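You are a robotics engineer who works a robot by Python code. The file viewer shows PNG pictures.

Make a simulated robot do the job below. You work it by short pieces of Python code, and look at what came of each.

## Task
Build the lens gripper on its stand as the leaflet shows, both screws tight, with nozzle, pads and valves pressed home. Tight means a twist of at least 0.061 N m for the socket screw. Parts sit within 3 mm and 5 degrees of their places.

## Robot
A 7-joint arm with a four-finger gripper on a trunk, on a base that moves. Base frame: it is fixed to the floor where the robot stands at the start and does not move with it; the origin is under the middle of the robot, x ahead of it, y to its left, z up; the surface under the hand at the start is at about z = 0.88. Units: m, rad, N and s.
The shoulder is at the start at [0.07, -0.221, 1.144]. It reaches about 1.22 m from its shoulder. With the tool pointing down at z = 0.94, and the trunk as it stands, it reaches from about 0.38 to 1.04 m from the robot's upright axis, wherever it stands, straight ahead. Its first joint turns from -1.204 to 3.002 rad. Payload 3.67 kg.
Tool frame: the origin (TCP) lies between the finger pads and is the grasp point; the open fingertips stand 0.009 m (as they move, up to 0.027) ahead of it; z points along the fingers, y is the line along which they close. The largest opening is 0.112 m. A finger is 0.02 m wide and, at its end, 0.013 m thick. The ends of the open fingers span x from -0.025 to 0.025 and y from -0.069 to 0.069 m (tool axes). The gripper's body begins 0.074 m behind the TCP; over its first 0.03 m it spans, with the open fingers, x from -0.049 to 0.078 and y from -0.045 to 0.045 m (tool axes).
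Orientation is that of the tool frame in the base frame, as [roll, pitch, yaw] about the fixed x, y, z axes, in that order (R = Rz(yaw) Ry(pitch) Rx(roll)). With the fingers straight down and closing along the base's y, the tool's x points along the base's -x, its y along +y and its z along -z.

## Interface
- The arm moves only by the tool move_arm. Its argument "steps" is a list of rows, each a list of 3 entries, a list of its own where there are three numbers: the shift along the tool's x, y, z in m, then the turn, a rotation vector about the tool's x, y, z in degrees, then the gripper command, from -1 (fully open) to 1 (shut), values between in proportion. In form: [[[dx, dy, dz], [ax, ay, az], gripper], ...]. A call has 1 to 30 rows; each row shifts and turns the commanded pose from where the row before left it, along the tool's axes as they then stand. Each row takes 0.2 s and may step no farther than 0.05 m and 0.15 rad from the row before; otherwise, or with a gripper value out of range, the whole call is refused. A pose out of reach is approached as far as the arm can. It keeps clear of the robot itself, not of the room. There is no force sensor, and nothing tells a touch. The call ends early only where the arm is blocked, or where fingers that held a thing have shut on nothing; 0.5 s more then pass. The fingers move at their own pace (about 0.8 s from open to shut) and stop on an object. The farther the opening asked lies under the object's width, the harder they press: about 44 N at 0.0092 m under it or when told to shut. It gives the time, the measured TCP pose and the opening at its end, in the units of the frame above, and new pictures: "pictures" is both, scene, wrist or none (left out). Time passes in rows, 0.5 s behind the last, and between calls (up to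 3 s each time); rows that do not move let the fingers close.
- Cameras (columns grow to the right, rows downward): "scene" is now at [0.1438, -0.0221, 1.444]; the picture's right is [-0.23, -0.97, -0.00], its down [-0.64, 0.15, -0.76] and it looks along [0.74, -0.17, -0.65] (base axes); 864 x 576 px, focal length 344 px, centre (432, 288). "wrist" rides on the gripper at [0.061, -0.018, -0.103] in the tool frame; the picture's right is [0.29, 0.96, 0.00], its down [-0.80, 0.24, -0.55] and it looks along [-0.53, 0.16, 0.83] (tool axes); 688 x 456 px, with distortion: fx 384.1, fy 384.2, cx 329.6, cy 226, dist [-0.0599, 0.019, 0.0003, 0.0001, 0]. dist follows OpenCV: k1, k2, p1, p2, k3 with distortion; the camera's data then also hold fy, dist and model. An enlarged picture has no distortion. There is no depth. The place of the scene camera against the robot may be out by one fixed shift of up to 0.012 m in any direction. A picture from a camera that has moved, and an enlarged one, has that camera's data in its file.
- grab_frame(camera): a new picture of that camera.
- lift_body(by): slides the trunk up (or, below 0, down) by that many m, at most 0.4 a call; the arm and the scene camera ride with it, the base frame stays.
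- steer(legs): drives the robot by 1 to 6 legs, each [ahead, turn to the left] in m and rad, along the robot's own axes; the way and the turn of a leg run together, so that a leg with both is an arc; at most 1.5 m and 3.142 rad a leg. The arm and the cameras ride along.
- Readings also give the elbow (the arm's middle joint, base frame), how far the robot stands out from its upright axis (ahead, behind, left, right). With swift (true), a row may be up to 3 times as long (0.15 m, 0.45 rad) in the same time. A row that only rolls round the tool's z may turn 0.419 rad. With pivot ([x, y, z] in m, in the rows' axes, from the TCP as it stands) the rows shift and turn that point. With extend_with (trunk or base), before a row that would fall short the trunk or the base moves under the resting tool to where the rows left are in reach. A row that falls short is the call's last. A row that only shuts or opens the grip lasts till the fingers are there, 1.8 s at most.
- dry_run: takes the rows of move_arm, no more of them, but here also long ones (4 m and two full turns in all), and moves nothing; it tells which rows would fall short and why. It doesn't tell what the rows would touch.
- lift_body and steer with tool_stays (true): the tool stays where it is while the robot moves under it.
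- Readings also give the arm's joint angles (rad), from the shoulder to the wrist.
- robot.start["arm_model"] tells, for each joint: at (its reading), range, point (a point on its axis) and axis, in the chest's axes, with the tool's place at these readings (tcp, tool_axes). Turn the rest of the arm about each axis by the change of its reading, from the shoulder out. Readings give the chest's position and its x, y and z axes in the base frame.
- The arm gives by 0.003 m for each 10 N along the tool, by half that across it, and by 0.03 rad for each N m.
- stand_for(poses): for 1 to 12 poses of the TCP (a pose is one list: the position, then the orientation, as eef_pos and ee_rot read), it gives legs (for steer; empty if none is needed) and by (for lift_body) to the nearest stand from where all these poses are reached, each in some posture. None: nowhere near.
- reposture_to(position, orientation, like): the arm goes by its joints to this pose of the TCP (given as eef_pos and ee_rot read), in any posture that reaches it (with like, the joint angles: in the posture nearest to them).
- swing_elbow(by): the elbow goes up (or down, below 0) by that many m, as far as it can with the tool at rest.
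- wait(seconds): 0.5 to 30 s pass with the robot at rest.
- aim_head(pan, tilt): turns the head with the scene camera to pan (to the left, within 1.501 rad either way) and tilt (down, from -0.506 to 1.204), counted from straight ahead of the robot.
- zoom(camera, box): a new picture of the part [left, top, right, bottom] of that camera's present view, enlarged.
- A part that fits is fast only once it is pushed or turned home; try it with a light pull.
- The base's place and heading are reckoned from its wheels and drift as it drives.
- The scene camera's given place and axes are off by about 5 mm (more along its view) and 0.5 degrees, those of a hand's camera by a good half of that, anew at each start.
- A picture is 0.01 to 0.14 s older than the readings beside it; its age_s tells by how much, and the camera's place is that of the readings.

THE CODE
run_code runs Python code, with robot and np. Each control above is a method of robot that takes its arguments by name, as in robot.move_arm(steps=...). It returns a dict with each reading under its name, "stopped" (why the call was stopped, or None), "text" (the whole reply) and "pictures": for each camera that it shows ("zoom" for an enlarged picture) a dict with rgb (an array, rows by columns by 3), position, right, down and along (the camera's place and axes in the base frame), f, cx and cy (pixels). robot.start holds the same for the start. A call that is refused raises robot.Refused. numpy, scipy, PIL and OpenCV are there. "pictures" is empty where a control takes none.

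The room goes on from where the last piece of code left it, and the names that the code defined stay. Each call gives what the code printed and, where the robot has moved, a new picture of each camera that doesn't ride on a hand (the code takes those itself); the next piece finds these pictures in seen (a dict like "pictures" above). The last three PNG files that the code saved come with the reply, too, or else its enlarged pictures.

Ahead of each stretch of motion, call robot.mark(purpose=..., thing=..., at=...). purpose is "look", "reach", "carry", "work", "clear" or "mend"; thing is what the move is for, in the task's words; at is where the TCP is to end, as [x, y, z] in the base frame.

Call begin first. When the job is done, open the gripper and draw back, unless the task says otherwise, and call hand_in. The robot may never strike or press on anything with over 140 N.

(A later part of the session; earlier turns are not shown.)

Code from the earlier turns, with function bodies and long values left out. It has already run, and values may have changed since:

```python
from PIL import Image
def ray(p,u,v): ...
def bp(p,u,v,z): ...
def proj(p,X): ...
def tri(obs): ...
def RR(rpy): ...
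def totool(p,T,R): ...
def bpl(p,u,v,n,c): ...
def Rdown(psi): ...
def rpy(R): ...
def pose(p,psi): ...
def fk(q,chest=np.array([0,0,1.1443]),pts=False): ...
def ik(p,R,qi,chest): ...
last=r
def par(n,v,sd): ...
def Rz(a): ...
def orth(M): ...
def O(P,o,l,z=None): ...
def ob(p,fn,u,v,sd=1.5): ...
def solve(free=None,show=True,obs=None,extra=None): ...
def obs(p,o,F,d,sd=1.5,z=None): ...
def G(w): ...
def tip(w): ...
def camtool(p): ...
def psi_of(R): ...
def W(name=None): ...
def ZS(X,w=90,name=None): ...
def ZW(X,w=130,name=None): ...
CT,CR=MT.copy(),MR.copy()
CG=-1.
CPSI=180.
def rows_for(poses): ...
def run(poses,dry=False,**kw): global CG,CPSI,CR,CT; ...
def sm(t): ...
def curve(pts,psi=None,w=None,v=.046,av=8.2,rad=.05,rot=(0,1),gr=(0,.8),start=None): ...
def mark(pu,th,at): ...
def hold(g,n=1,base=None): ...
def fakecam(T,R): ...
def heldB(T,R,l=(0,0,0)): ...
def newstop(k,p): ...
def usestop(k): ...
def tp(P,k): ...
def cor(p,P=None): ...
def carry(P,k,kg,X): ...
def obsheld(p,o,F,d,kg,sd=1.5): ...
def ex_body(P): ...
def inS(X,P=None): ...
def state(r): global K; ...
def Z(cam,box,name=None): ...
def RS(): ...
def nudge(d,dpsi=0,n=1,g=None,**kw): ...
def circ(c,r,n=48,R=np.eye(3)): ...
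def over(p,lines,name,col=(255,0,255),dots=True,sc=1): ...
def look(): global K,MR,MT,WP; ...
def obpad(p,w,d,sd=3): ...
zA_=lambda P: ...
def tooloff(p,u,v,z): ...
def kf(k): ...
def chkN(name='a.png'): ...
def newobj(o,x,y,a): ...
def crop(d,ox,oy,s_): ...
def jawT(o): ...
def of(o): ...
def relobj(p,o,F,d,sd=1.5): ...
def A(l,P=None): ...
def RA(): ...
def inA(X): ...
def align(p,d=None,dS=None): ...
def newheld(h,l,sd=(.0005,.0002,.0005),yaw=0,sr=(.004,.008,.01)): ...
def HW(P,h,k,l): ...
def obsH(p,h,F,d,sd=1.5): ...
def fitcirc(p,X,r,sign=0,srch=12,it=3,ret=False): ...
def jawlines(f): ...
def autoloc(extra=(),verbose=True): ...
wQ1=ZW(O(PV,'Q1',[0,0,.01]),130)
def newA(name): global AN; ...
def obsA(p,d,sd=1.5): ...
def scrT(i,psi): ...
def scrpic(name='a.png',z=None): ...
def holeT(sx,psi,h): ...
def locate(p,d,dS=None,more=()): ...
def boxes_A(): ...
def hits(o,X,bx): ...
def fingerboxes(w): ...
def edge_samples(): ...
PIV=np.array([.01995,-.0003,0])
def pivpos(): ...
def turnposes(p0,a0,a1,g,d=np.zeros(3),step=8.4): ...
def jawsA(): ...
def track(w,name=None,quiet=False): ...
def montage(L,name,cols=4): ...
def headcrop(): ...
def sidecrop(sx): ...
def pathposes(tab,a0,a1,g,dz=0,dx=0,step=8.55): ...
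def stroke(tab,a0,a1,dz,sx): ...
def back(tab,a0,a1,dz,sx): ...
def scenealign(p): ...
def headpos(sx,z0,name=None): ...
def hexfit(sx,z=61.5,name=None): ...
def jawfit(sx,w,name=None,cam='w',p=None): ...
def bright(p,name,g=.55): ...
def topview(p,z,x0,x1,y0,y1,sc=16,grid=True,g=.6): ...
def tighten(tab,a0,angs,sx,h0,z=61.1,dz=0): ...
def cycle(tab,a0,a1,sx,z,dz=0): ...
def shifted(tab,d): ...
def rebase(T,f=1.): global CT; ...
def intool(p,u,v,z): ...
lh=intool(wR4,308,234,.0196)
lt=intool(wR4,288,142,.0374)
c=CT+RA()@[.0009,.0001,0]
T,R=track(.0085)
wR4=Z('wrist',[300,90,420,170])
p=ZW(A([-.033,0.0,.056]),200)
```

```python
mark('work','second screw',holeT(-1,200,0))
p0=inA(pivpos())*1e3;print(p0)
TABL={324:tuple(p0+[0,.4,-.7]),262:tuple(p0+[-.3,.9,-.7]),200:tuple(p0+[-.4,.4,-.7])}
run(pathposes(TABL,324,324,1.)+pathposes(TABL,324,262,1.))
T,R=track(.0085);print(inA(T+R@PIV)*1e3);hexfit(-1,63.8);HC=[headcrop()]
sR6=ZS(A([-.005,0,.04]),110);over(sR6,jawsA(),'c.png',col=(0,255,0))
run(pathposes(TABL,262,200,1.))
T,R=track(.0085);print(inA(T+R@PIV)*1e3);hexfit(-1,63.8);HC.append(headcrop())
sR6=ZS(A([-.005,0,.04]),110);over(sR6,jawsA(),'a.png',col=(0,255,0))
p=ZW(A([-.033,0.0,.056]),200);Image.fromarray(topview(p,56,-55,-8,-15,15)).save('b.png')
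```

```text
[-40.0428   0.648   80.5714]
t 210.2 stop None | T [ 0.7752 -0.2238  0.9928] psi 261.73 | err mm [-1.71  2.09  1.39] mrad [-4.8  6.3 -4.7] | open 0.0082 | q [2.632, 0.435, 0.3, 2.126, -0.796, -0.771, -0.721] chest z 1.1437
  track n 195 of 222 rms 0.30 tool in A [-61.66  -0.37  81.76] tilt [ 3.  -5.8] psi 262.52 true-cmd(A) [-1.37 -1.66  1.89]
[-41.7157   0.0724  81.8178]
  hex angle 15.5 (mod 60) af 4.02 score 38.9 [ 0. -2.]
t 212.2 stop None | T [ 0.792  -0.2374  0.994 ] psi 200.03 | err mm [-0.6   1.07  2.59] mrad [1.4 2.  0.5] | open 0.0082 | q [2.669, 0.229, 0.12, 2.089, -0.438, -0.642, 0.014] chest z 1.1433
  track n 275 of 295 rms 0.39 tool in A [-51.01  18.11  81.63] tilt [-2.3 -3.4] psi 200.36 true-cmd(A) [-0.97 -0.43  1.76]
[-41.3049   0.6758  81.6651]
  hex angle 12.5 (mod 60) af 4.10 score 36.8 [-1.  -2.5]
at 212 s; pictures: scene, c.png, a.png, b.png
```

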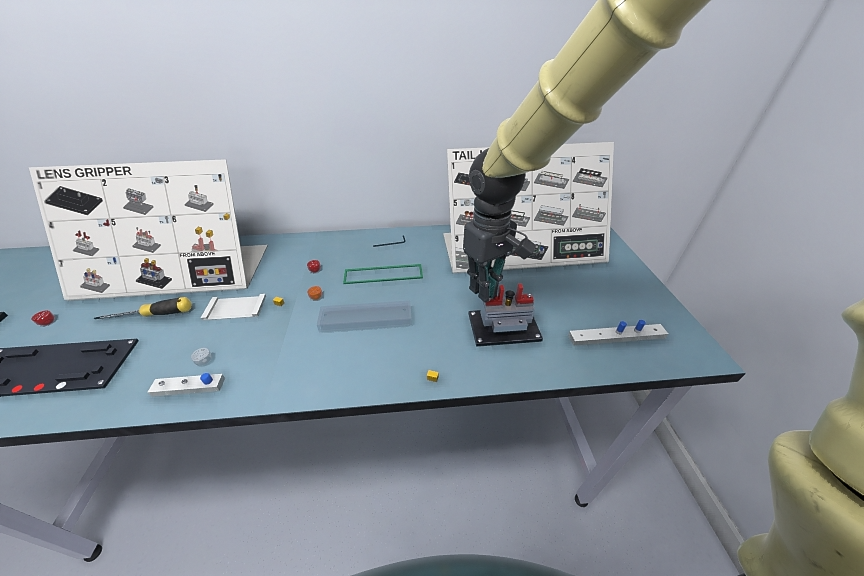

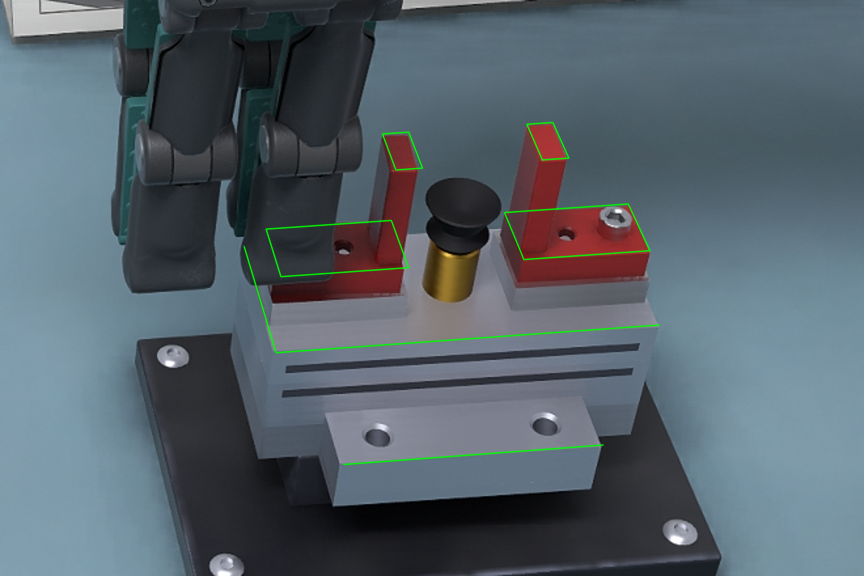

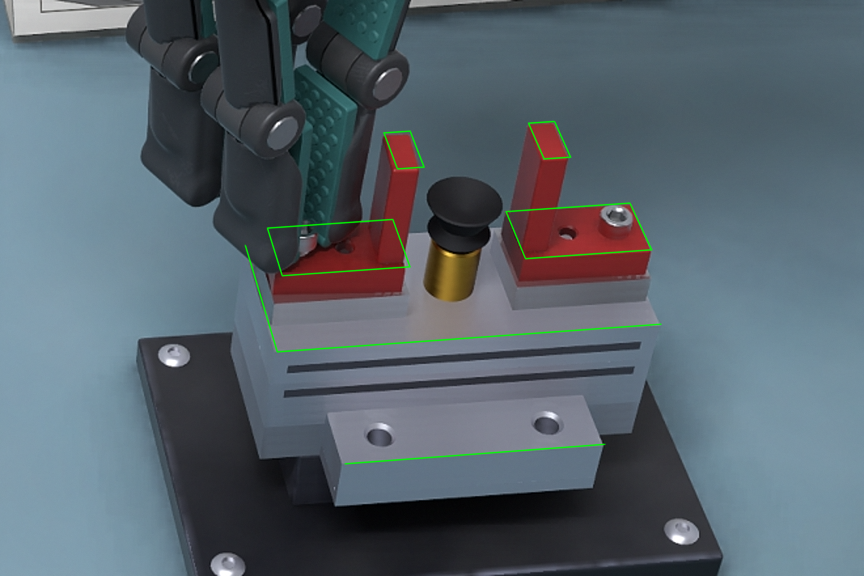

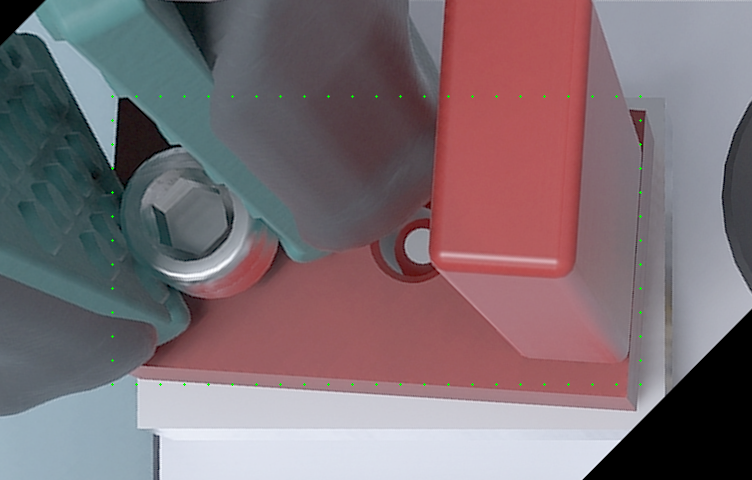

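```python
gO=G(.013)
def cyc(a0=326,a1=198,z=63.5,zt=82.0,split=None,sx=-1):
    global TABL
    run(pathposes(TABL,CPSI,CPSI,gO,.8,.4*sx)+pathposes(TABL,CPSI,CPSI,gO,2.5,.9*sx)+pathposes(TABL,CPSI,a0,gO,3,.5*sx)+pathposes(TABL,a0,a0,gO,1,.4*sx))
    return grip_turn(a0,a1,z,zt,split,sx)
def grip_turn(a0,a1,z,zt,split,sx=-1):
    global TABL
    T,R=track(.013);e=inA(T+R@PIV)*1e3;d=np.clip(np.array([sx*41+.4*sx,0,zt+1])-e,-2,2);print('  pivot',e,'shift',d)
    h0=hexfit(sx,z);HC.append(headcrop())
    p=ZW(A([sx*.033,0.0,.056]),200);TV.append(topview(p,56,-55,-8,-15,15,sc=8))
    tab={k:tuple(np.array(v)+d*(.9 if k>300 else .6)) for k,v in TABL.items()};TABL={k:tuple(np.array(v)+d*.5) for k,v in TABL.items()}
    am=a1 if split is None else a1+split
    run(pathposes(tab,a0,a0,gO)+pathposes(tab,a0,a0,1.)+pathposes(tab,a0,am,1.));T,R=track(.0085);h1=hexfit(sx,z-.25);print('  ==> turned',(h0-h1)%60,'mod 60 of',a0-am,'pivot',inA(T+R@PIV)*1e3)
    if split is None: return (h0-h1)%60
    run(pathposes(tab,am,a1,1.));T,R=track(.0085);h2=hexfit(sx,z-.25);t=(h1-h2+15)%60-15;print('  ==> last',split,':',t);return t
TABL={324:(-40.2,1.2,80.6),262:(-40.0,1.5,80.6),200:(-40.1,.7,80.6)}
HC=[];TV=[]
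for i in range(3): cyc(z=64-.28*i)
montage(TV,'b.png',2)
sR6=ZS(A([-.005,0,.04]),110);over(sR6,jawsA(),'a.png',col=(0,255,0))
```

```text
t 216.2 stop None | T [ 0.7586 -0.2344  0.9939] psi 326.11 | err mm [1.2  0.11 0.85] mrad [-1.5  1.2  1.9] | open 0.0132 | q [2.571, 0.66, 0.464, 2.171, -1.047, -0.949, -1.648] chest z 1.1448
  track n 395 of 429 rms 0.17 tool in A [-50.4  -16.33  82.71] tilt [ 2.8 -3. ] psi 326.71 true-cmd(A) [-1.28  0.52  1.11]
  pivot [-42.1071   1.8195  82.6822] shift [ 0.7071 -1.8195  0.3178]
  hex angle 12.5 (mod 60) af 4.02 score 39.3 [ 0. -4.]
t 220.2 stop None | T [ 0.7917 -0.2374  0.9928] psi 198.27 | err mm [0.42 2.25 0.49] mrad [2.7 0.4 4.7] | open 0.008 | q [2.669, 0.237, 0.126, 2.091, -0.456, -0.646, 0.061] chest z 1.1444
  track n 263 of 294 rms 0.33 tool in A [-50.18  17.74  81.64] tilt [-2.1 -4. ] psi 198.66 true-cmd(A) [-1.53  0.31  0.85]
  hex angle 11.0 (mod 60) af 4.02 score 37.6 [-0.5 -3.5]
  ==> turned 1.5 mod 60 of 128 pivot [-40.9987   0.0245  81.6893]
t 224.4 stop None | T [ 0.7566 -0.2352  0.995 ] psi 326.23 | err mm [ 0.09 -0.49  1.74] mrad [ 1.4 -0.5  4. ] | open 0.0133 | q [2.571, 0.667, 0.468, 2.175, -1.054, -0.953, -1.642] chest z 1.1441
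  track n 385 of 439 rms 0.16 tool in A [-49.4  -17.5   82.58] tilt [ 0.3 -1.3] psi 326.72 true-cmd(A) [-0.64  0.26  0.82]
  pivot [-41.1166   0.6528  82.5621] shift [-0.2834 -0.6528  0.4379]
  hex angle 9.5 (mod 60) af 4.02 score 39.5 [ 0.5 -4. ]
t 228.6 stop None | T [ 0.7911 -0.2374  0.9933] psi 198.18 | err mm [-0.05  1.99  0.79] mrad [3.7 4.3 3.1] | open 0.0082 | q [2.67, 0.246, 0.129, 2.091, -0.463, -0.653, 0.068] chest z 1.1439
  track n 267 of 297 rms 0.38 tool in A [-49.85  18.18  81.86] tilt [-2.6 -8.6] psi 197.47 true-cmd(A) [-0.96  0.96  0.84]
  hex angle 6.0 (mod 60) af 4.02 score 38.8 [-0.5 -4. ]
  ==> turned 3.5 mod 60 of 128 pivot [-41.0384   0.2783  81.9913]
t 232.9 stop None | T [ 0.757  -0.2345  0.9965] psi 325.95 | err mm [0.8  0.05 3.05] mrad [-4.1  3.2 -0.9] | open 0.0132 | q [2.567, 0.67, 0.48, 2.175, -1.054, -0.965, -1.632] chest z 1.1438
  track n 401 of 440 rms 0.17 tool in A [-51.14 -17.25  84.27] tilt [ 4.1 -3.7] psi 325.45 true-cmd(A) [-2.24  0.83  2.29]
  pivot [-42.4552   0.7151  84.2392] shift [ 1.0552 -0.7151 -1.2392]
  hex angle 5.5 (mod 60) af 4.10 score 38.2 [ 0. -4.]
t 236.9 stop None | T [ 0.7915 -0.2369  0.9922] psi 198.12 | err mm [0.78 3.08 0.45] mrad [-1.8 -0.9  2.2] | open 0.0083 | q [2.669, 0.244, 0.133, 2.094, -0.478, -0.648, 0.084] chest z 1.1446
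  track n 254 of 292 rms 0.33 tool in A [-50.06  18.2   81.23] tilt [ 2.5 -3. ] psi 197.49 true-cmd(A) [-1.83  1.35  1.  ]
  hex angle 0.0 (mod 60) af 4.10 score 38.3 [-0.5 -3.5]
  ==> turned 5.5 mod 60 of 128 pivot [-41.2429   0.3019  81.31  ]
at 237 s; pictures: scene, b.png, a.png
```

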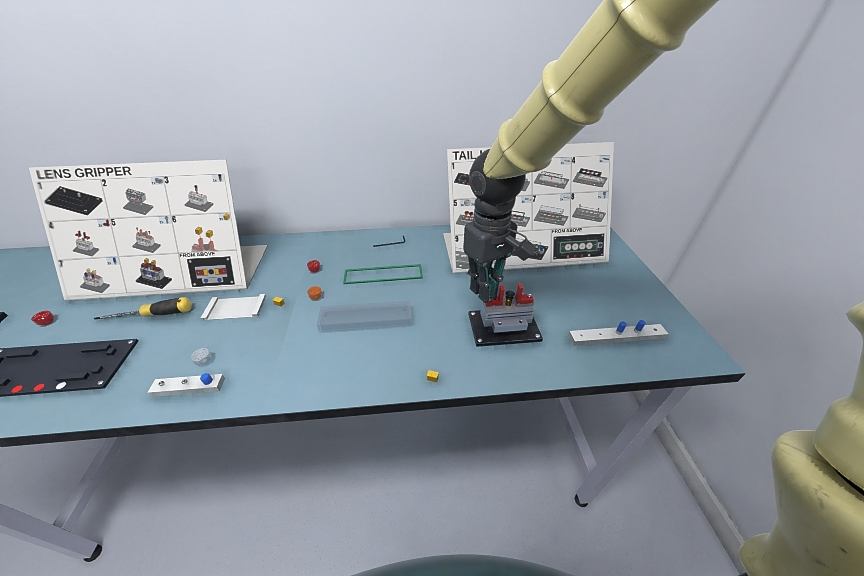

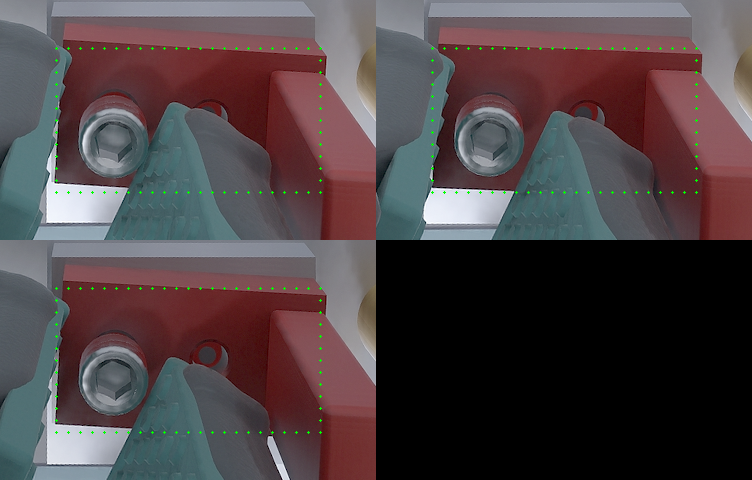

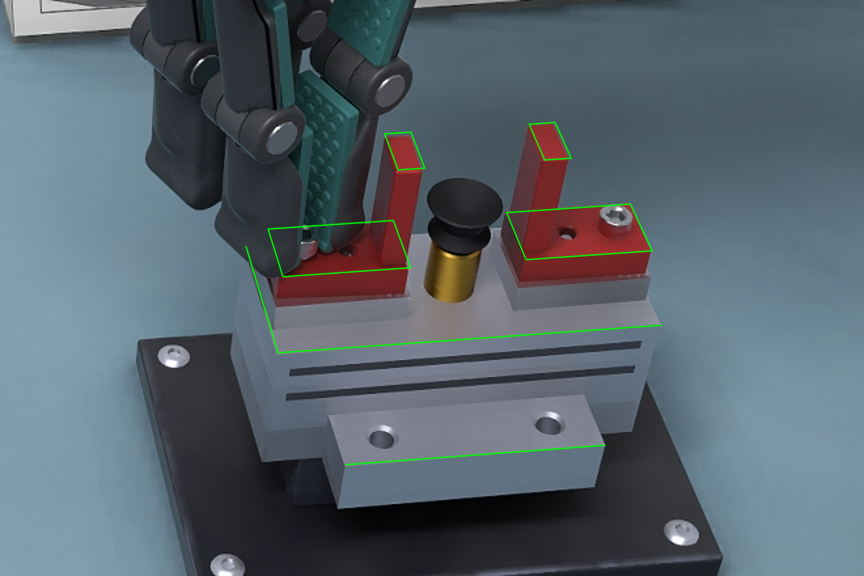

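```python
HC=[];TV=[]
for i in range(6):
    t=cyc(z=63.2-.275*i)
    if last['stopped']: break
montage(TV,'b.png',2)
sR6=ZS(A([-.005,0,.04]),110);over(sR6,jawsA(),'a.png',col=(0,255,0))
p=ZW(A([-.033,0.0,.056]),200);Image.fromarray(topview(p,56,-55,-8,-15,15)).save('c.png')
```

```text
t 240.8 stop None | T [ 0.7565 -0.2327  0.9945] psi 326.28 | err mm [0.71 2.29 1.63] mrad [-0.1  1.4  4.9] | open 0.0133 | q [2.56, 0.681, 0.485, 2.176, -1.066, -0.967, -1.632] chest z 1.144
  track n 389 of 439 rms 0.16 tool in A [-50.28 -17.39  83.04] tilt [ 1.1 -2.6] psi 325.76 true-cmd(A) [-1.9   1.05  1.68]
  pivot [-41.6877   0.6181  83.0016] shift [ 0.2877 -0.6181 -0.0016]
  hex angle 59.5 (mod 60) af 4.02 score 39.3 [ 0. -4.]
t 245.0 stop None | T [ 0.7895 -0.2377  0.9925] psi 198.03 | err mm [-0.83  2.3   0.66] mrad [ 2.7 -0.2  0.6] | open 0.0084 | q [2.669, 0.253, 0.134, 2.096, -0.483, -0.648, 0.086] chest z 1.1438
  track n 265 of 301 rms 0.32 tool in A [-49.84  17.92  80.85] tilt [-2.3 -9.5] psi 197.78 true-cmd(A) [-1.68  1.36  0.49]
  hex angle 50.0 (mod 60) af 4.02 score 46.0 [-1. -4.]
  ==> turned 9.5 mod 60 of 128 pivot [-40.9321   0.064   80.9994]
t 249.4 stop None | T [ 0.7545 -0.2351  0.9943] psi 326.05 | err mm [-0.93  0.03  1.48] mrad [-4.   1.7  0.9] | open 0.0129 | q [2.564, 0.684, 0.485, 2.18, -1.07, -0.972, -1.625] chest z 1.1436
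  track n 383 of 439 rms 0.20 tool in A [-49.38 -19.42  83.24] tilt [ 3.4 -2.3] psi 326.04 true-cmd(A) [-1.15 -0.68  1.88]
  pivot [-40.8776  -1.3729  83.2279] shift [-0.5224  1.3729 -0.2279]
  hex angle 49.5 (mod 60) af 4.02 score 37.4 [ 0.5 -3.5]
t 253.4 stop None | T [ 0.7925 -0.2373  0.9916] psi 197.96 | err mm [ 1.24  2.53 -0.15] mrad [ 0.9 -4.6 -0.6] | open 0.008 | q [2.667, 0.257, 0.14, 2.094, -0.496, -0.648, 0.099] chest z 1.1439
  track n 251 of 284 rms 0.34 tool in A [-50.2   17.88  80.79] tilt [-1.3 -0.3] psi 198.37 true-cmd(A) [-1.69  0.44  0.56]
  hex angle 41.5 (mod 60) af 4.02 score 42.4 [-0.5 -4. ]
  ==> turned 8.0 mod 60 of 128 pivot [-41.1021   0.118   80.7788]
t 257.6 stop None | T [ 0.7558 -0.2336  0.9946] psi 326.20 | err mm [-0.33  1.37  1.9 ] mrad [0.5 2.1 3.6] | open 0.0132 | q [2.559, 0.684, 0.489, 2.178, -1.07, -0.969, -1.627] chest z 1.1444
  track n 401 of 443 rms 0.19 tool in A [-50.92 -18.85  82.38] tilt [ 0.1 -2.5] psi 326.49 true-cmd(A) [-2.43 -0.79  1.14]
  pivot [-42.5574  -0.7308  82.3346] shift [1.1574 0.7308 0.6654]
  hex angle 40.0 (mod 60) af 4.02 score 37.9 [ 0. -4.]
t 261.6 stop None | T [ 0.7917 -0.2379  0.9943] psi 198.11 | err mm [0.23 2.65 2.18] mrad [7.8 1.4 1.9] | open 0.0072 | q [2.665, 0.278, 0.15, 2.091, -0.517, -0.663, 0.115] chest z 1.1442
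  track n 273 of 295 rms 0.43 tool in A [-50.22  18.61  82.19] tilt [-6.8 -5.6] psi 198.13 true-cmd(A) [-2.46  0.87  1.55]
  hex angle 27.5 (mod 60) af 4.02 score 38.9 [-1.5 -4. ]
  ==> turned 12.5 mod 60 of 128 pivot [-41.2001   0.8104  82.2276]
t 265.9 stop None | T [ 0.7557 -0.2343  0.9968] psi 326.20 | err mm [-0.73  1.27  3.75] mrad [1.2 8.1 3.5] | open 0.0131 | q [2.555, 0.695, 0.499, 2.173, -1.07, -0.988, -1.63] chest z 1.1435
  track n 388 of 444 rms 0.17 tool in A [-49.02 -17.65  83.78] tilt [ 1.6 -7.8] psi 326.43 true-cmd(A) [-1.11  0.05  2.2 ]
  pivot [-40.6465   0.4593  83.6485] shift [-0.7535 -0.4593 -0.6485]
  hex angle 26.5 (mod 60) af 4.02 score 40.6 [ 0. -4.]
t 269.9 stop None | T [ 0.7906 -0.2383  0.9934] psi 198.12 | err mm [-0.59  1.64  1.73] mrad [-2.   2.2  2.1] | open 0.0069 | q [2.665, 0.271, 0.152, 2.091, -0.518, -0.667, 0.12] chest z 1.1438
  track n 267 of 305 rms 0.34 tool in A [-50.09  18.14  82.58] tilt [-0.2 -5.1] psi 197.89 true-cmd(A) [-1.76  0.75  2.4 ]
  hex angle 22.5 (mod 60) af 4.02 score 35.4 [-1. -4.]
  ==> turned 4.0 mod 60 of 128 pivot [-41.1502   0.3025  82.6738]
t 274.2 stop None | T [ 0.7565 -0.2351  0.9936] psi 325.85 | err mm [0.29 0.07 0.82] mrad [ 0.5  1.  -2.6] | open 0.0134 | q [2.55, 0.7, 0.503, 2.175, -1.082, -0.986, -1.618] chest z 1.1433
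  track n 392 of 437 rms 0.16 tool in A [-49.14 -17.3   82.53] tilt [ 0.5 -2. ] psi 326.09 true-cmd(A) [-0.85  0.62  1.28]
  pivot [-40.653    0.7561  82.4987] shift [-0.747  -0.7561  0.5013]
  hex angle 24.5 (mod 60) af 4.02 score 40.5 [ 0. -4.]
t 278.2 stop None | T [ 0.7901 -0.2369  0.9935] psi 197.80 | err mm [-0.74  2.66  1.47] mrad [ 1.3  0.4 -3.5] | open 0.0074 | q [2.662, 0.288, 0.162, 2.093, -0.55, -0.674, 0.147] chest z 1.1437
  track n 255 of 299 rms 0.34 tool in A [-49.82  18.23  82.09] tilt [-0.2 -4.6] psi 197.10 true-cmd(A) [-1.11  1.24  1.54]
  hex angle 23.0 (mod 60) af 4.02 score 36.2 [-0.5 -4. ]
  ==> turned 1.5 mod 60 of 128 pivot [-41.1196   0.2696  82.1738]
t 282.5 stop None | T [ 0.7566 -0.2352  0.9951] psi 326.04 | err mm [ 0.69 -0.49  2.12] mrad [-4.6  1.6  0.7] | open 0.0134 | q [2.548, 0.702, 0.508, 2.176, -1.086, -0.991, -1.614] chest z 1.1441
  track n 398 of 439 rms 0.17 tool in A [-49.57 -17.39  82.94] tilt [ 3.7 -2.1] psi 325.79 true-cmd(A) [-0.91  0.92  1.43]
  pivot [-40.9923   0.626   82.9297] shift [-0.4077 -0.626   0.0703]
  hex angle 24.0 (mod 60) af 4.02 score 39.2 [-0.5 -4.5]
t 286.4 stop None | T [ 0.7909 -0.238   0.9929] psi 198.13 | err mm [0.27 1.29 0.86] mrad [2.6 3.7 2.2] | open 0.0073 | q [2.662, 0.293, 0.166, 2.091, -0.552, -0.675, 0.145] chest z 1.1444
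  track n 275 of 301 rms 0.40 tool in A [-50.07  18.66  81.7 ] tilt [-3.  -8.3] psi 197.45 true-cmd(A) [-1.2   1.97  1.15]
  hex angle 23.5 (mod 60) af 4.02 score 37.1 [-1. -4.]
  ==> turned 0.5 mod 60 of 128 pivot [-41.2622   0.7523  81.8215]
at 286 s; pictures: scene, b.png, a.png, c.png
```

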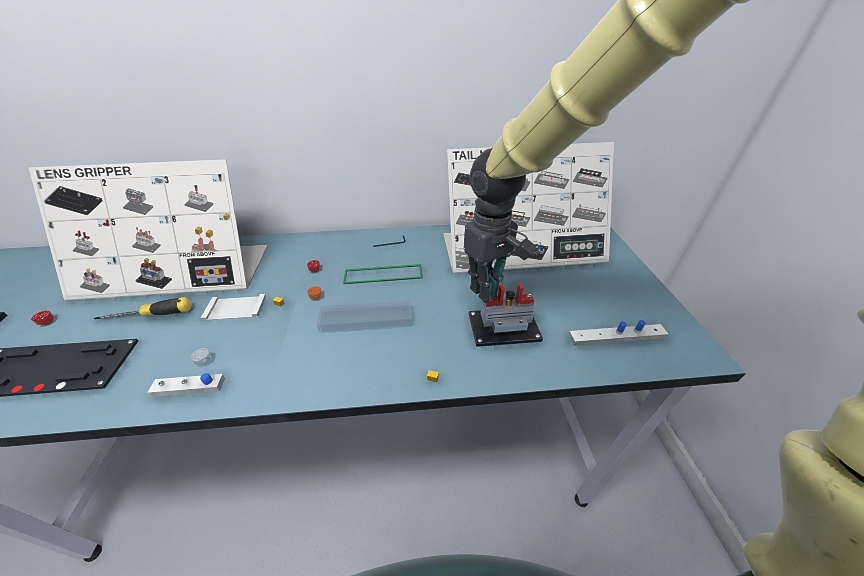

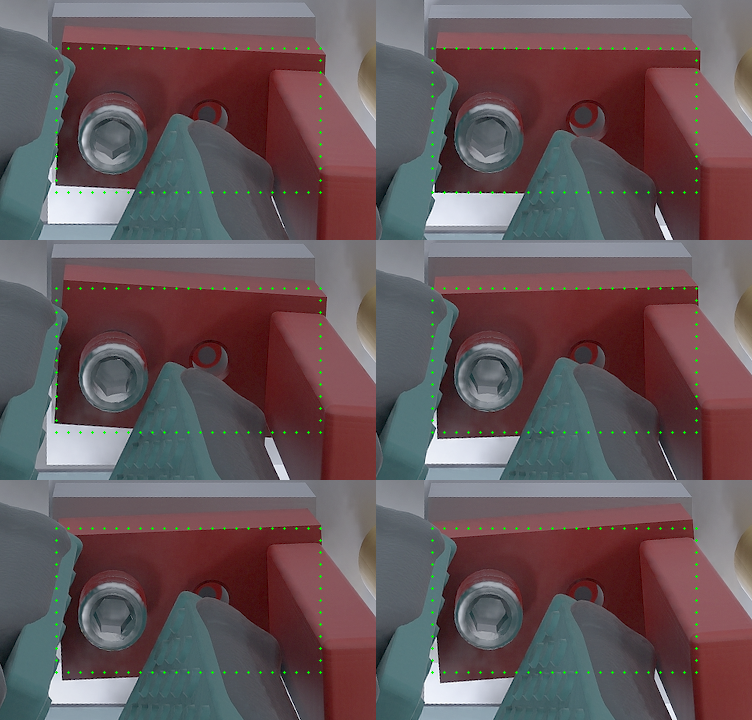

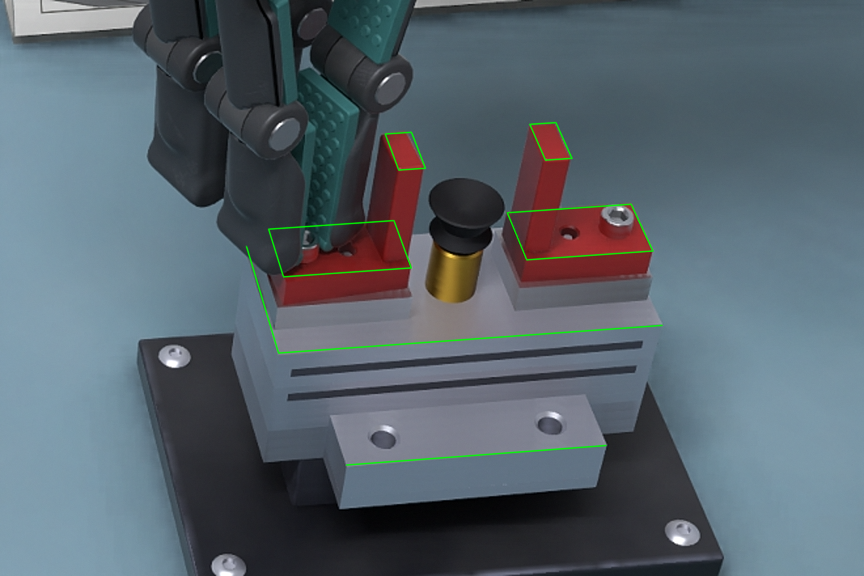

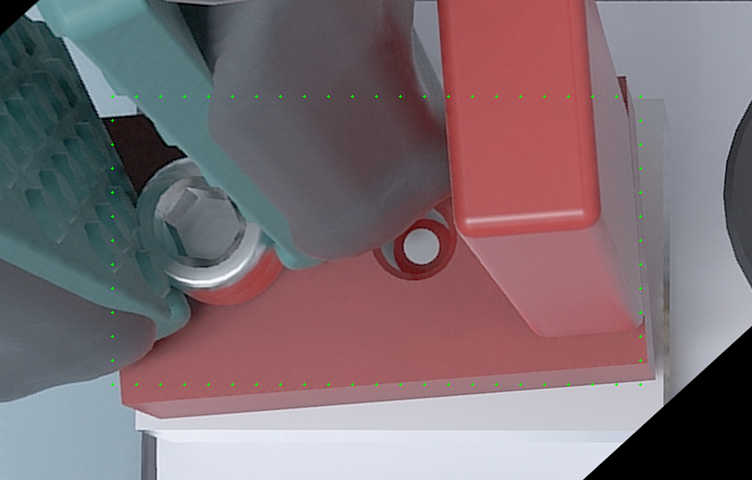

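```python
mark('work','second red finger',A([-.055,0,.077]))
g=G(.028)
ps=pathposes(TABL,CPSI,CPSI,gO,.8,-.4)+pathposes(TABL,CPSI,CPSI,gO,2.5,-.9)+pathposes(TABL,CPSI,262.2,gO,3,-.5)
ps[-1]=(ps[-1][0],ps[-1][1],g);ps[-2]=(ps[-2][0],ps[-2][1],g);Rq=ps[-1][1]
c=ps[-1][0]+RA()@[.0065,0,0]
run(ps+[(c,Rq,g),(c+[0,0,-.003],Rq,g)])
T,R=track(.028);e=np.array([-.055,0,.0768])-inA(T);c2=CT+RA()@e
run([(c2,Rq,G(.026)),(c2,Rq,G(.026)),(c2,Rq,G(.013))])
T,R=track(.018);hexfit(-1,61.5)
p=ZW(A([-.036,0.0,.056]),200);Image.fromarray(topview(p,56,-55,-8,-15,15)).save('c.png')
```

```text
t 289.4 stop None | T [ 0.7734 -0.2304  0.9928] psi 262.17 | err mm [-0.76  1.77  0.73] mrad [-3.   4.7 -0.5] | open 0.0285 | q [2.615, 0.515, 0.347, 2.136, -0.897, -0.827, -0.658] chest z 1.1442
  track n 157 of 192 rms 0.25 tool in A [-54.8   -0.88  80.22] tilt [ 2.9 -3.6] psi 262.05 true-cmd(A) [-1.1  -0.28 -0.32]
t 290.4 stop None | T [ 0.7737 -0.2318  0.9897] psi 262.24 | err mm [-1.38  0.27  1.1 ] mrad [-2.2  5.2  0.6] | open 0.0178 | q [2.608, 0.513, 0.347, 2.133, -0.897, -0.822, -0.658] chest z 1.1442
  track n 148 of 187 rms 0.22 tool in A [-55.42  -0.02  77.38] tilt [ 2.2 -5.4] psi 262.07 true-cmd(A) [-1.52 -0.3   0.26]
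  hex angle 23.0 (mod 60) af 4.02 score 35.8 [-0.5 -5. ]
at 290 s; pictures: scene, c.png
```

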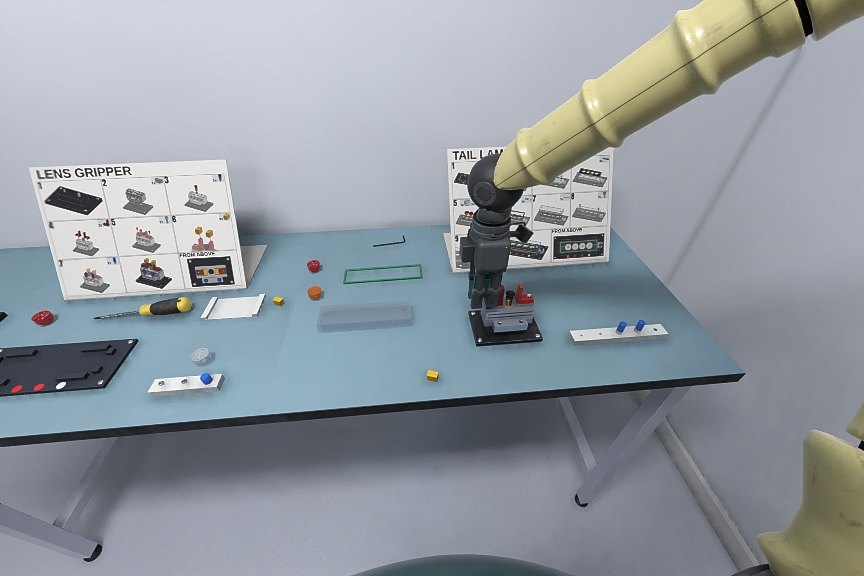

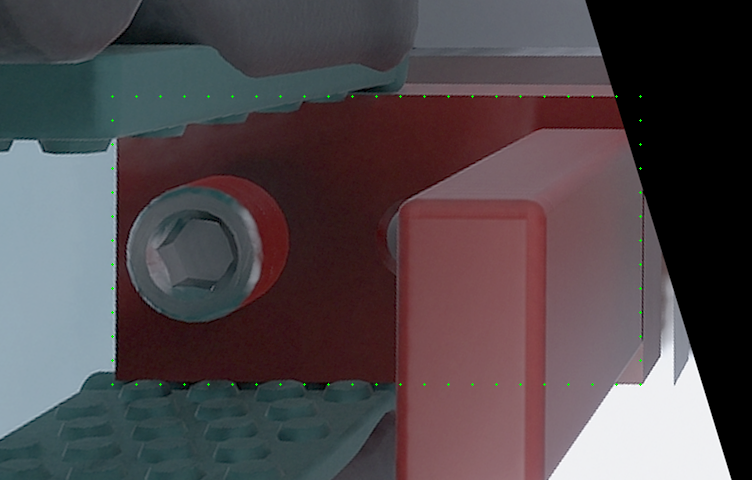

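```python
mark('work','second screw',holeT(-1,200,0))
TABL[200]=tuple(np.array(TABL[200])+[0,-.6,0])
c=CT.copy();g=G(.026)
run([(c,CR,g),(c+[0,0,.007],CR,g)]+pathposes(TABL,262.2,262.2,G(.018),3.5,-.5)+pathposes(TABL,262.2,320,gO,3,-.5)+pathposes(TABL,320,320,gO,1,-.4))
HC=[];TV=[]
t=grip_turn(320,200,61.55,81.6,30)
p=ZW(A([-.033,0.0,.056]),200);Image.fromarray(topview(p,56,-55,-8,-15,15)).save('c.png')
sR6=ZS(A([-.005,0,.04]),110);over(sR6,jawsA(),'a.png',col=(0,255,0))
```

```text
t 293.4 stop None | T [ 0.7571 -0.2299  0.9939] psi 320.21 | err mm [0.23 2.95 0.82] mrad [-3.2  2.2  3.7] | open 0.013 | q [2.548, 0.686, 0.504, 2.175, -1.079, -0.983, -1.511] chest z 1.144
  track n 290 of 333 rms 0.16 tool in A [-53.55 -17.02  82.38] tilt [ 5.  -1.8] psi 320.06 true-cmd(A) [-2.85  0.58  0.84]
  pivot [-43.2121   0.0427  82.4   ] shift [ 1.8121 -0.0427  0.2   ]
  hex angle 24.5 (mod 60) af 4.02 score 37.6 [-0.5 -3.5]
t 296.5 stop None | T [ 0.7845 -0.2298  0.9945] psi 230.00 | err mm [0.24 1.71 2.3 ] mrad [ 6.6  5.6 -0. ] | open 0.0073 | q [2.637, 0.408, 0.267, 2.107, -0.738, -0.749, -0.234] chest z 1.1441
  track n 149 of 208 rms 0.24 tool in A [-58.09  10.57  81.99] tilt [-3.3 -6. ] psi 229.85 true-cmd(A) [-2.32  1.24  1.33]
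  hex angle 57.0 (mod 60) af 4.02 score 36.4 [-1.  -4.5]
  ==> turned 27.5 mod 60 of 90 pivot [-41.0603   0.1732  81.992 ]
t 297.6 stop None | T [ 0.7904 -0.2375  0.9944] psi 200.27 | err mm [0.75 2.18 2.26] mrad [3.4 0.4 4.7] | open 0.0073 | q [2.66, 0.309, 0.178, 2.094, -0.579, -0.682, 0.136] chest z 1.144
  track n 278 of 300 rms 0.39 tool in A [-50.46  17.91  81.88] tilt [ -4.7 -10.4] psi 199.57 true-cmd(A) [-2.1   2.11  1.22]
  hex angle 26.0 (mod 60) af 4.02 score 36.4 [-1.  -4.5]
  ==> last 30 : 31.0
at 298 s; pictures: scene, c.png, a.png
```

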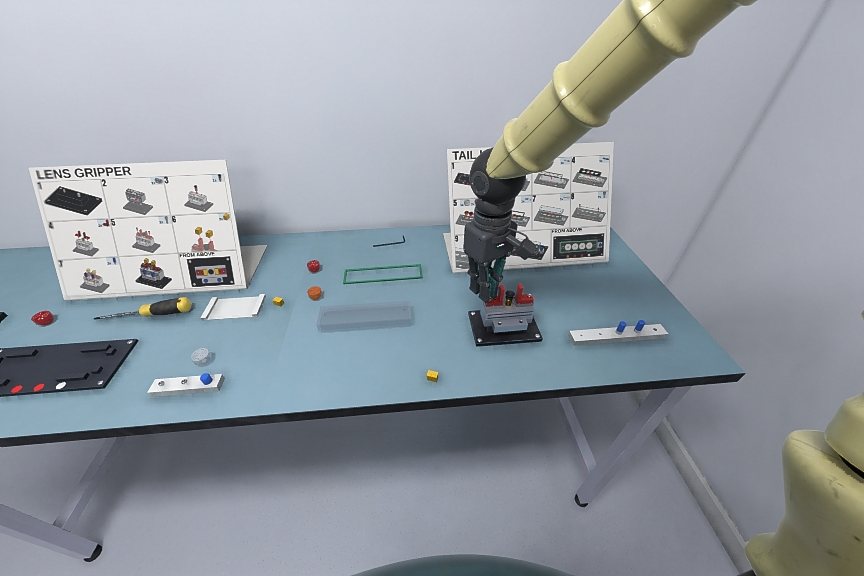

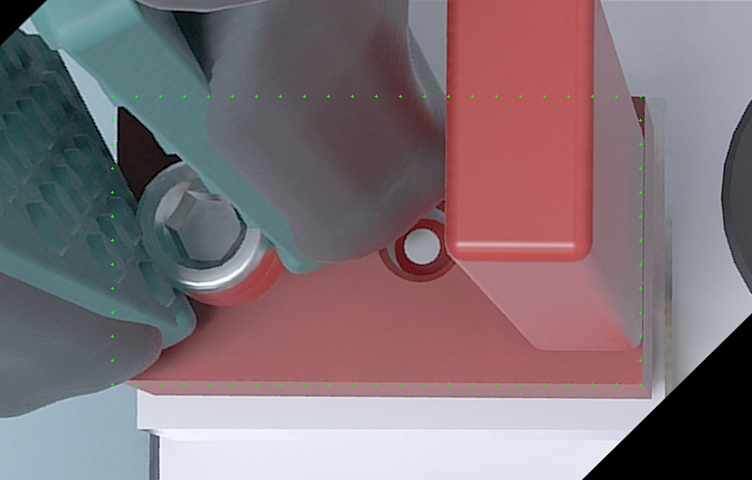

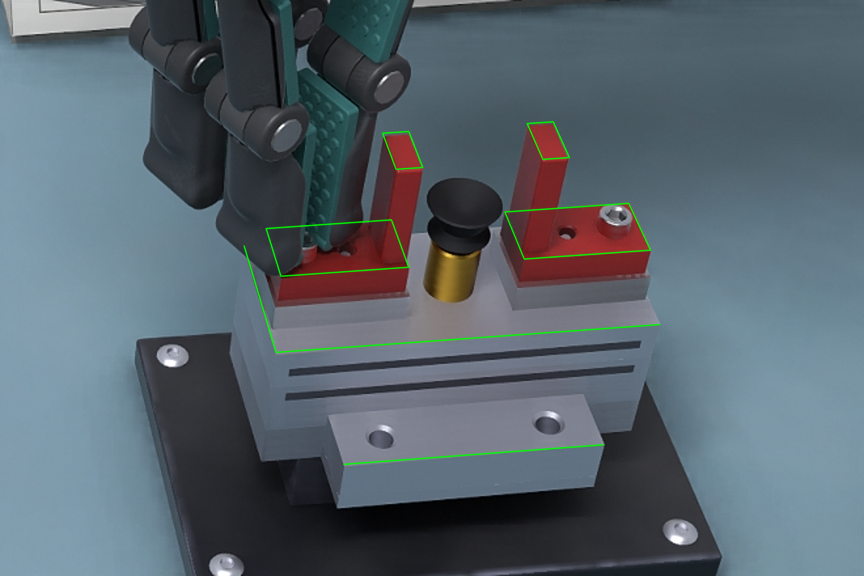

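```python
c=CT.copy()
run([(c+RA()@[-.0005,0,.001],CR,gO),(c+RA()@[-.001,0,.003],CR,gO)]+pathposes(TABL,200,312,gO,3,-.3)+pathposes(TABL,312,312,gO,.5,0))
T,R=track(.013);print(inA(T+R@PIV)*1e3)
p=ZW(A([-.033,0.0,.056]),200);Image.fromarray(topview(p,56,-55,-8,-15,15)).save('c.png')
```

```text
t 301.5 stop None | T [ 0.757  -0.2323  0.9945] psi 312.14 | err mm [-1.58 -0.21  1.84] mrad [-1.2  2.   2.5] | open 0.0132 | q [2.557, 0.675, 0.487, 2.171, -1.065, -0.967, -1.386] chest z 1.1444
  track n 222 of 266 rms 0.21 tool in A [-52.44 -16.21  82.66] tilt [ 1.5 -2.1] psi 312.24 true-cmd(A) [-0.81 -0.22  1.53]
[-39.8831  -0.7077  82.6508]
at 301 s; pictures: scene, c.png
```

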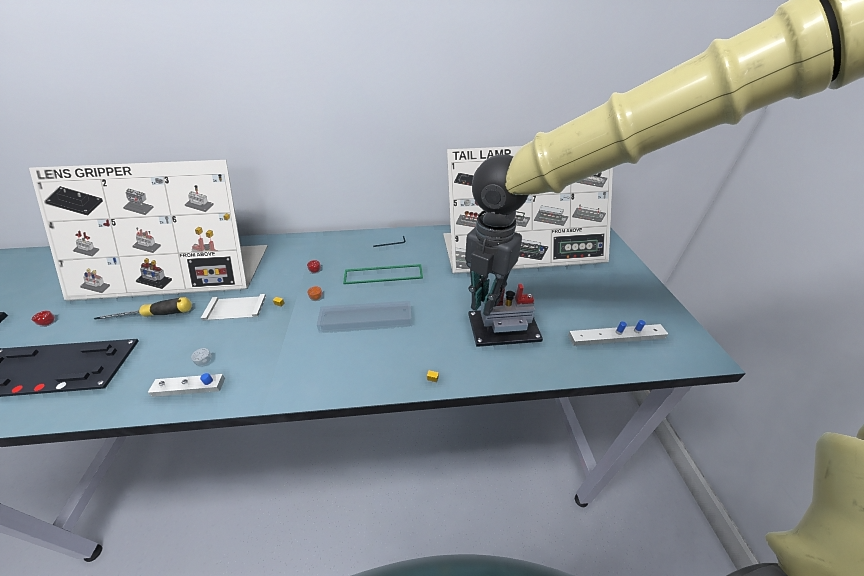

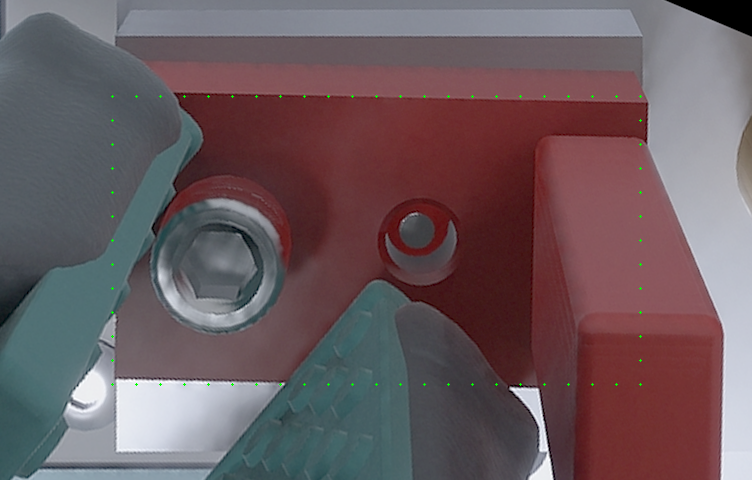

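```python
h0=hexfit(-1,61.3)
p0=inA(pivpos())*1e3+np.array([-.9,.9,-1.6])
tab={312:tuple(p0),262:tuple(p0+[.2,-.2,0]),200:tuple(p0+[.5,-1.3,0])}
run(pathposes(tab,312,312,gO)*2+pathposes(tab,312,312,1.)*2+pathposes(tab,312,238,1.));T,R=track(.0085);h1=hexfit(-1,61.1);print(inA(T+R@PIV)*1e3)
run(pathposes(tab,238,213,1.,step=6));T,R=track(.0085);h2=hexfit(-1,61.1);print(inA(T+R@PIV)*1e3,h0,h1,h2)
p=ZW(A([-.033,0.0,.056]),200);Image.fromarray(topview(p,56,-55,-8,-15,15)).save('c.png')
sR6=ZS(A([-.005,0,.04]),110);over(sR6,jawsA(),'a.png',col=(0,255,0))
```

```text
hex angle 25.5 (mod 60) af 4.02 score 38.3 [ 0.5 -4. ]
t 304.7 stop None | T [ 0.7823 -0.2284  0.9939] psi 238.10 | err mm [-0.59  0.67  2.91] mrad [1.2 1.7 1.8] | open 0.0071 | q [2.628, 0.438, 0.295, 2.112, -0.791, -0.773, -0.325] chest z 1.1433
  track n 160 of 204 rms 0.23 tool in A [-58.76   7.29  81.32] tilt [-1.4 -3.4] psi 238.95 true-cmd(A) [-0.83 -0.33  1.78]
  hex angle 7.5 (mod 60) af 4.02 score 34.5 [-0.5 -4.5]
[-40.2982  -0.2816  81.3217]
t 305.9 stop None | T [ 0.7894 -0.2332  0.9929] psi 213.57 | err mm [0.75 1.93 1.82] mrad [ 4.8  2.2 10. ] | open 0.0075 | q [2.646, 0.361, 0.223, 2.096, -0.668, -0.717, -0.014] chest z 1.1439
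  track n 187 of 204 rms 0.33 tool in A [-54.18  14.12  81.24] tilt [-5.7 -4.7] psi 214.56 true-cmd(A) [-1.42 -0.06  1.71]
  hex angle 44.5 (mod 60) af 4.02 score 34.5 [-1.  -4.5]
[-40.4938  -0.4014  81.2348] 25.5 7.5 44.5
at 306 s; pictures: scene, c.png, a.png
```

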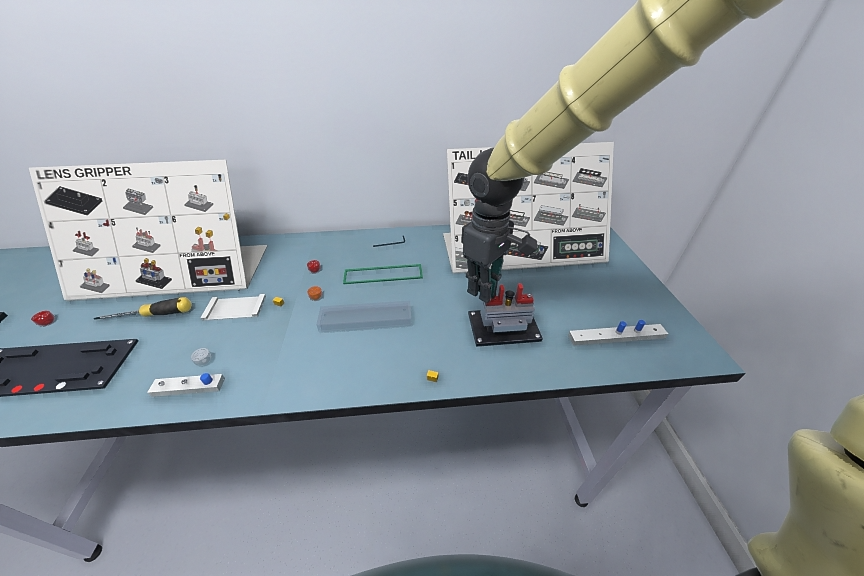

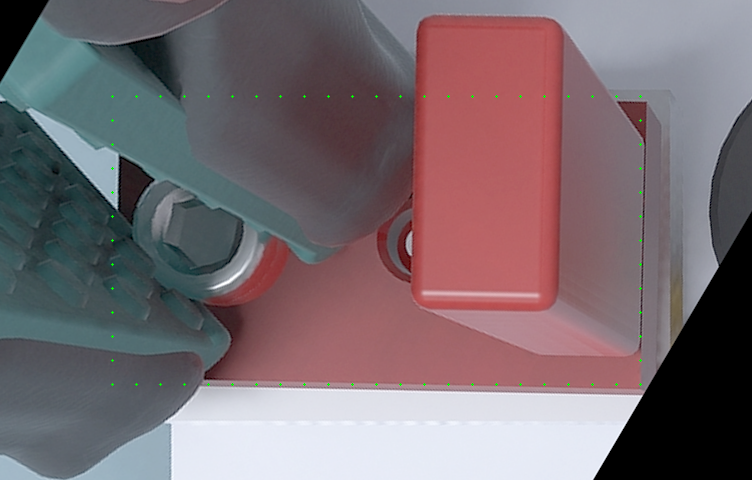

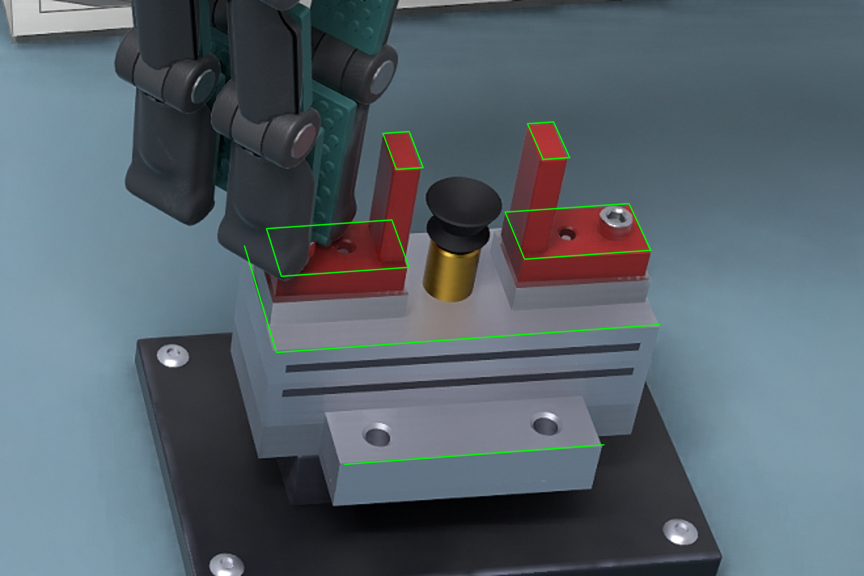

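```python
run(pathposes(tab,213,193,1.,step=6));T,R=track(.0085);h3=hexfit(-1,61.1);print(inA(T+R@PIV)*1e3,h2,h3)
p=ZW(A([-.033,0.0,.056]),200);Image.fromarray(topview(p,56,-55,-8,-15,15)).save('c.png')
sR6=ZS(A([-.005,0,.04]),110);over(sR6,jawsA(),'a.png',col=(0,255,0))
```

```text
t 307.1 stop None | T [ 0.7917 -0.2405  0.9928] psi 193.57 | err mm [0.5  1.01 1.72] mrad [-2.3  5.   9.9] | open 0.0081 | q [2.658, 0.295, 0.166, 2.087, -0.557, -0.682, 0.229] chest z 1.144
  track n 271 of 314 rms 0.39 tool in A [-48.8   18.11  81.52] tilt [ 1.7 -6.9] psi 194.36 true-cmd(A) [-2.    0.51  1.98]
  hex angle 38.5 (mod 60) af 4.02 score 39.1 [ 0. -3.]
[-40.9732  -0.2392  81.6584] 44.5 38.5
at 307 s; pictures: scene, c.png, a.png
```

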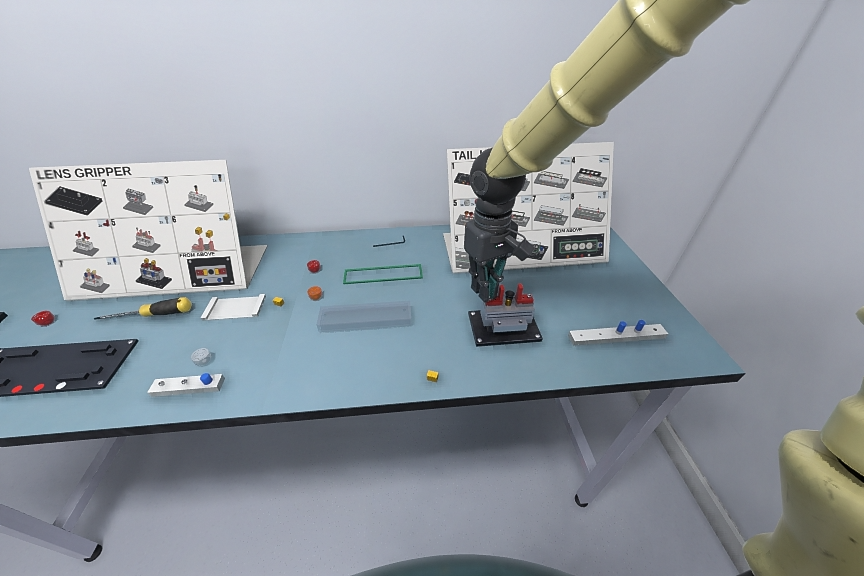

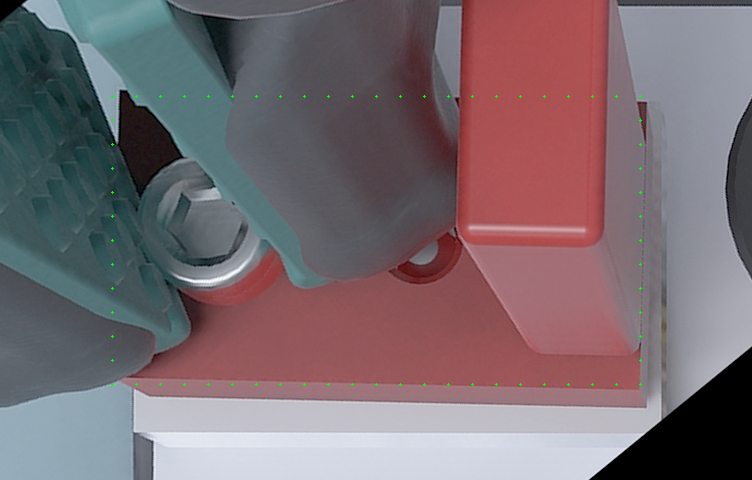

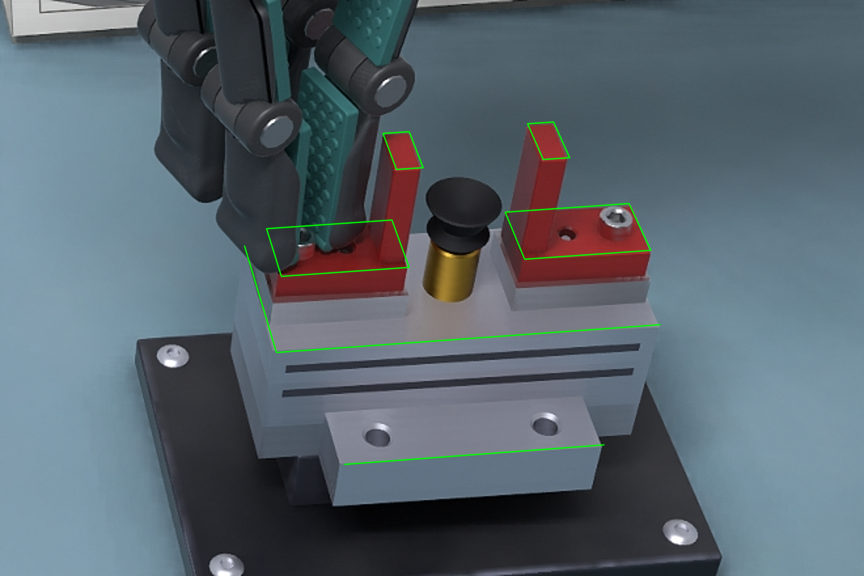

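```python
sQ2=ZS([.69,-.11,.89],40,'a.png')
lf=Z('scene',[180,250,240,294],'b.png')
Image.fromarray(wQ1['rgb']).save('c.png')
```

```text
at 307 s; pictures: a.png, b.png, c.png
```

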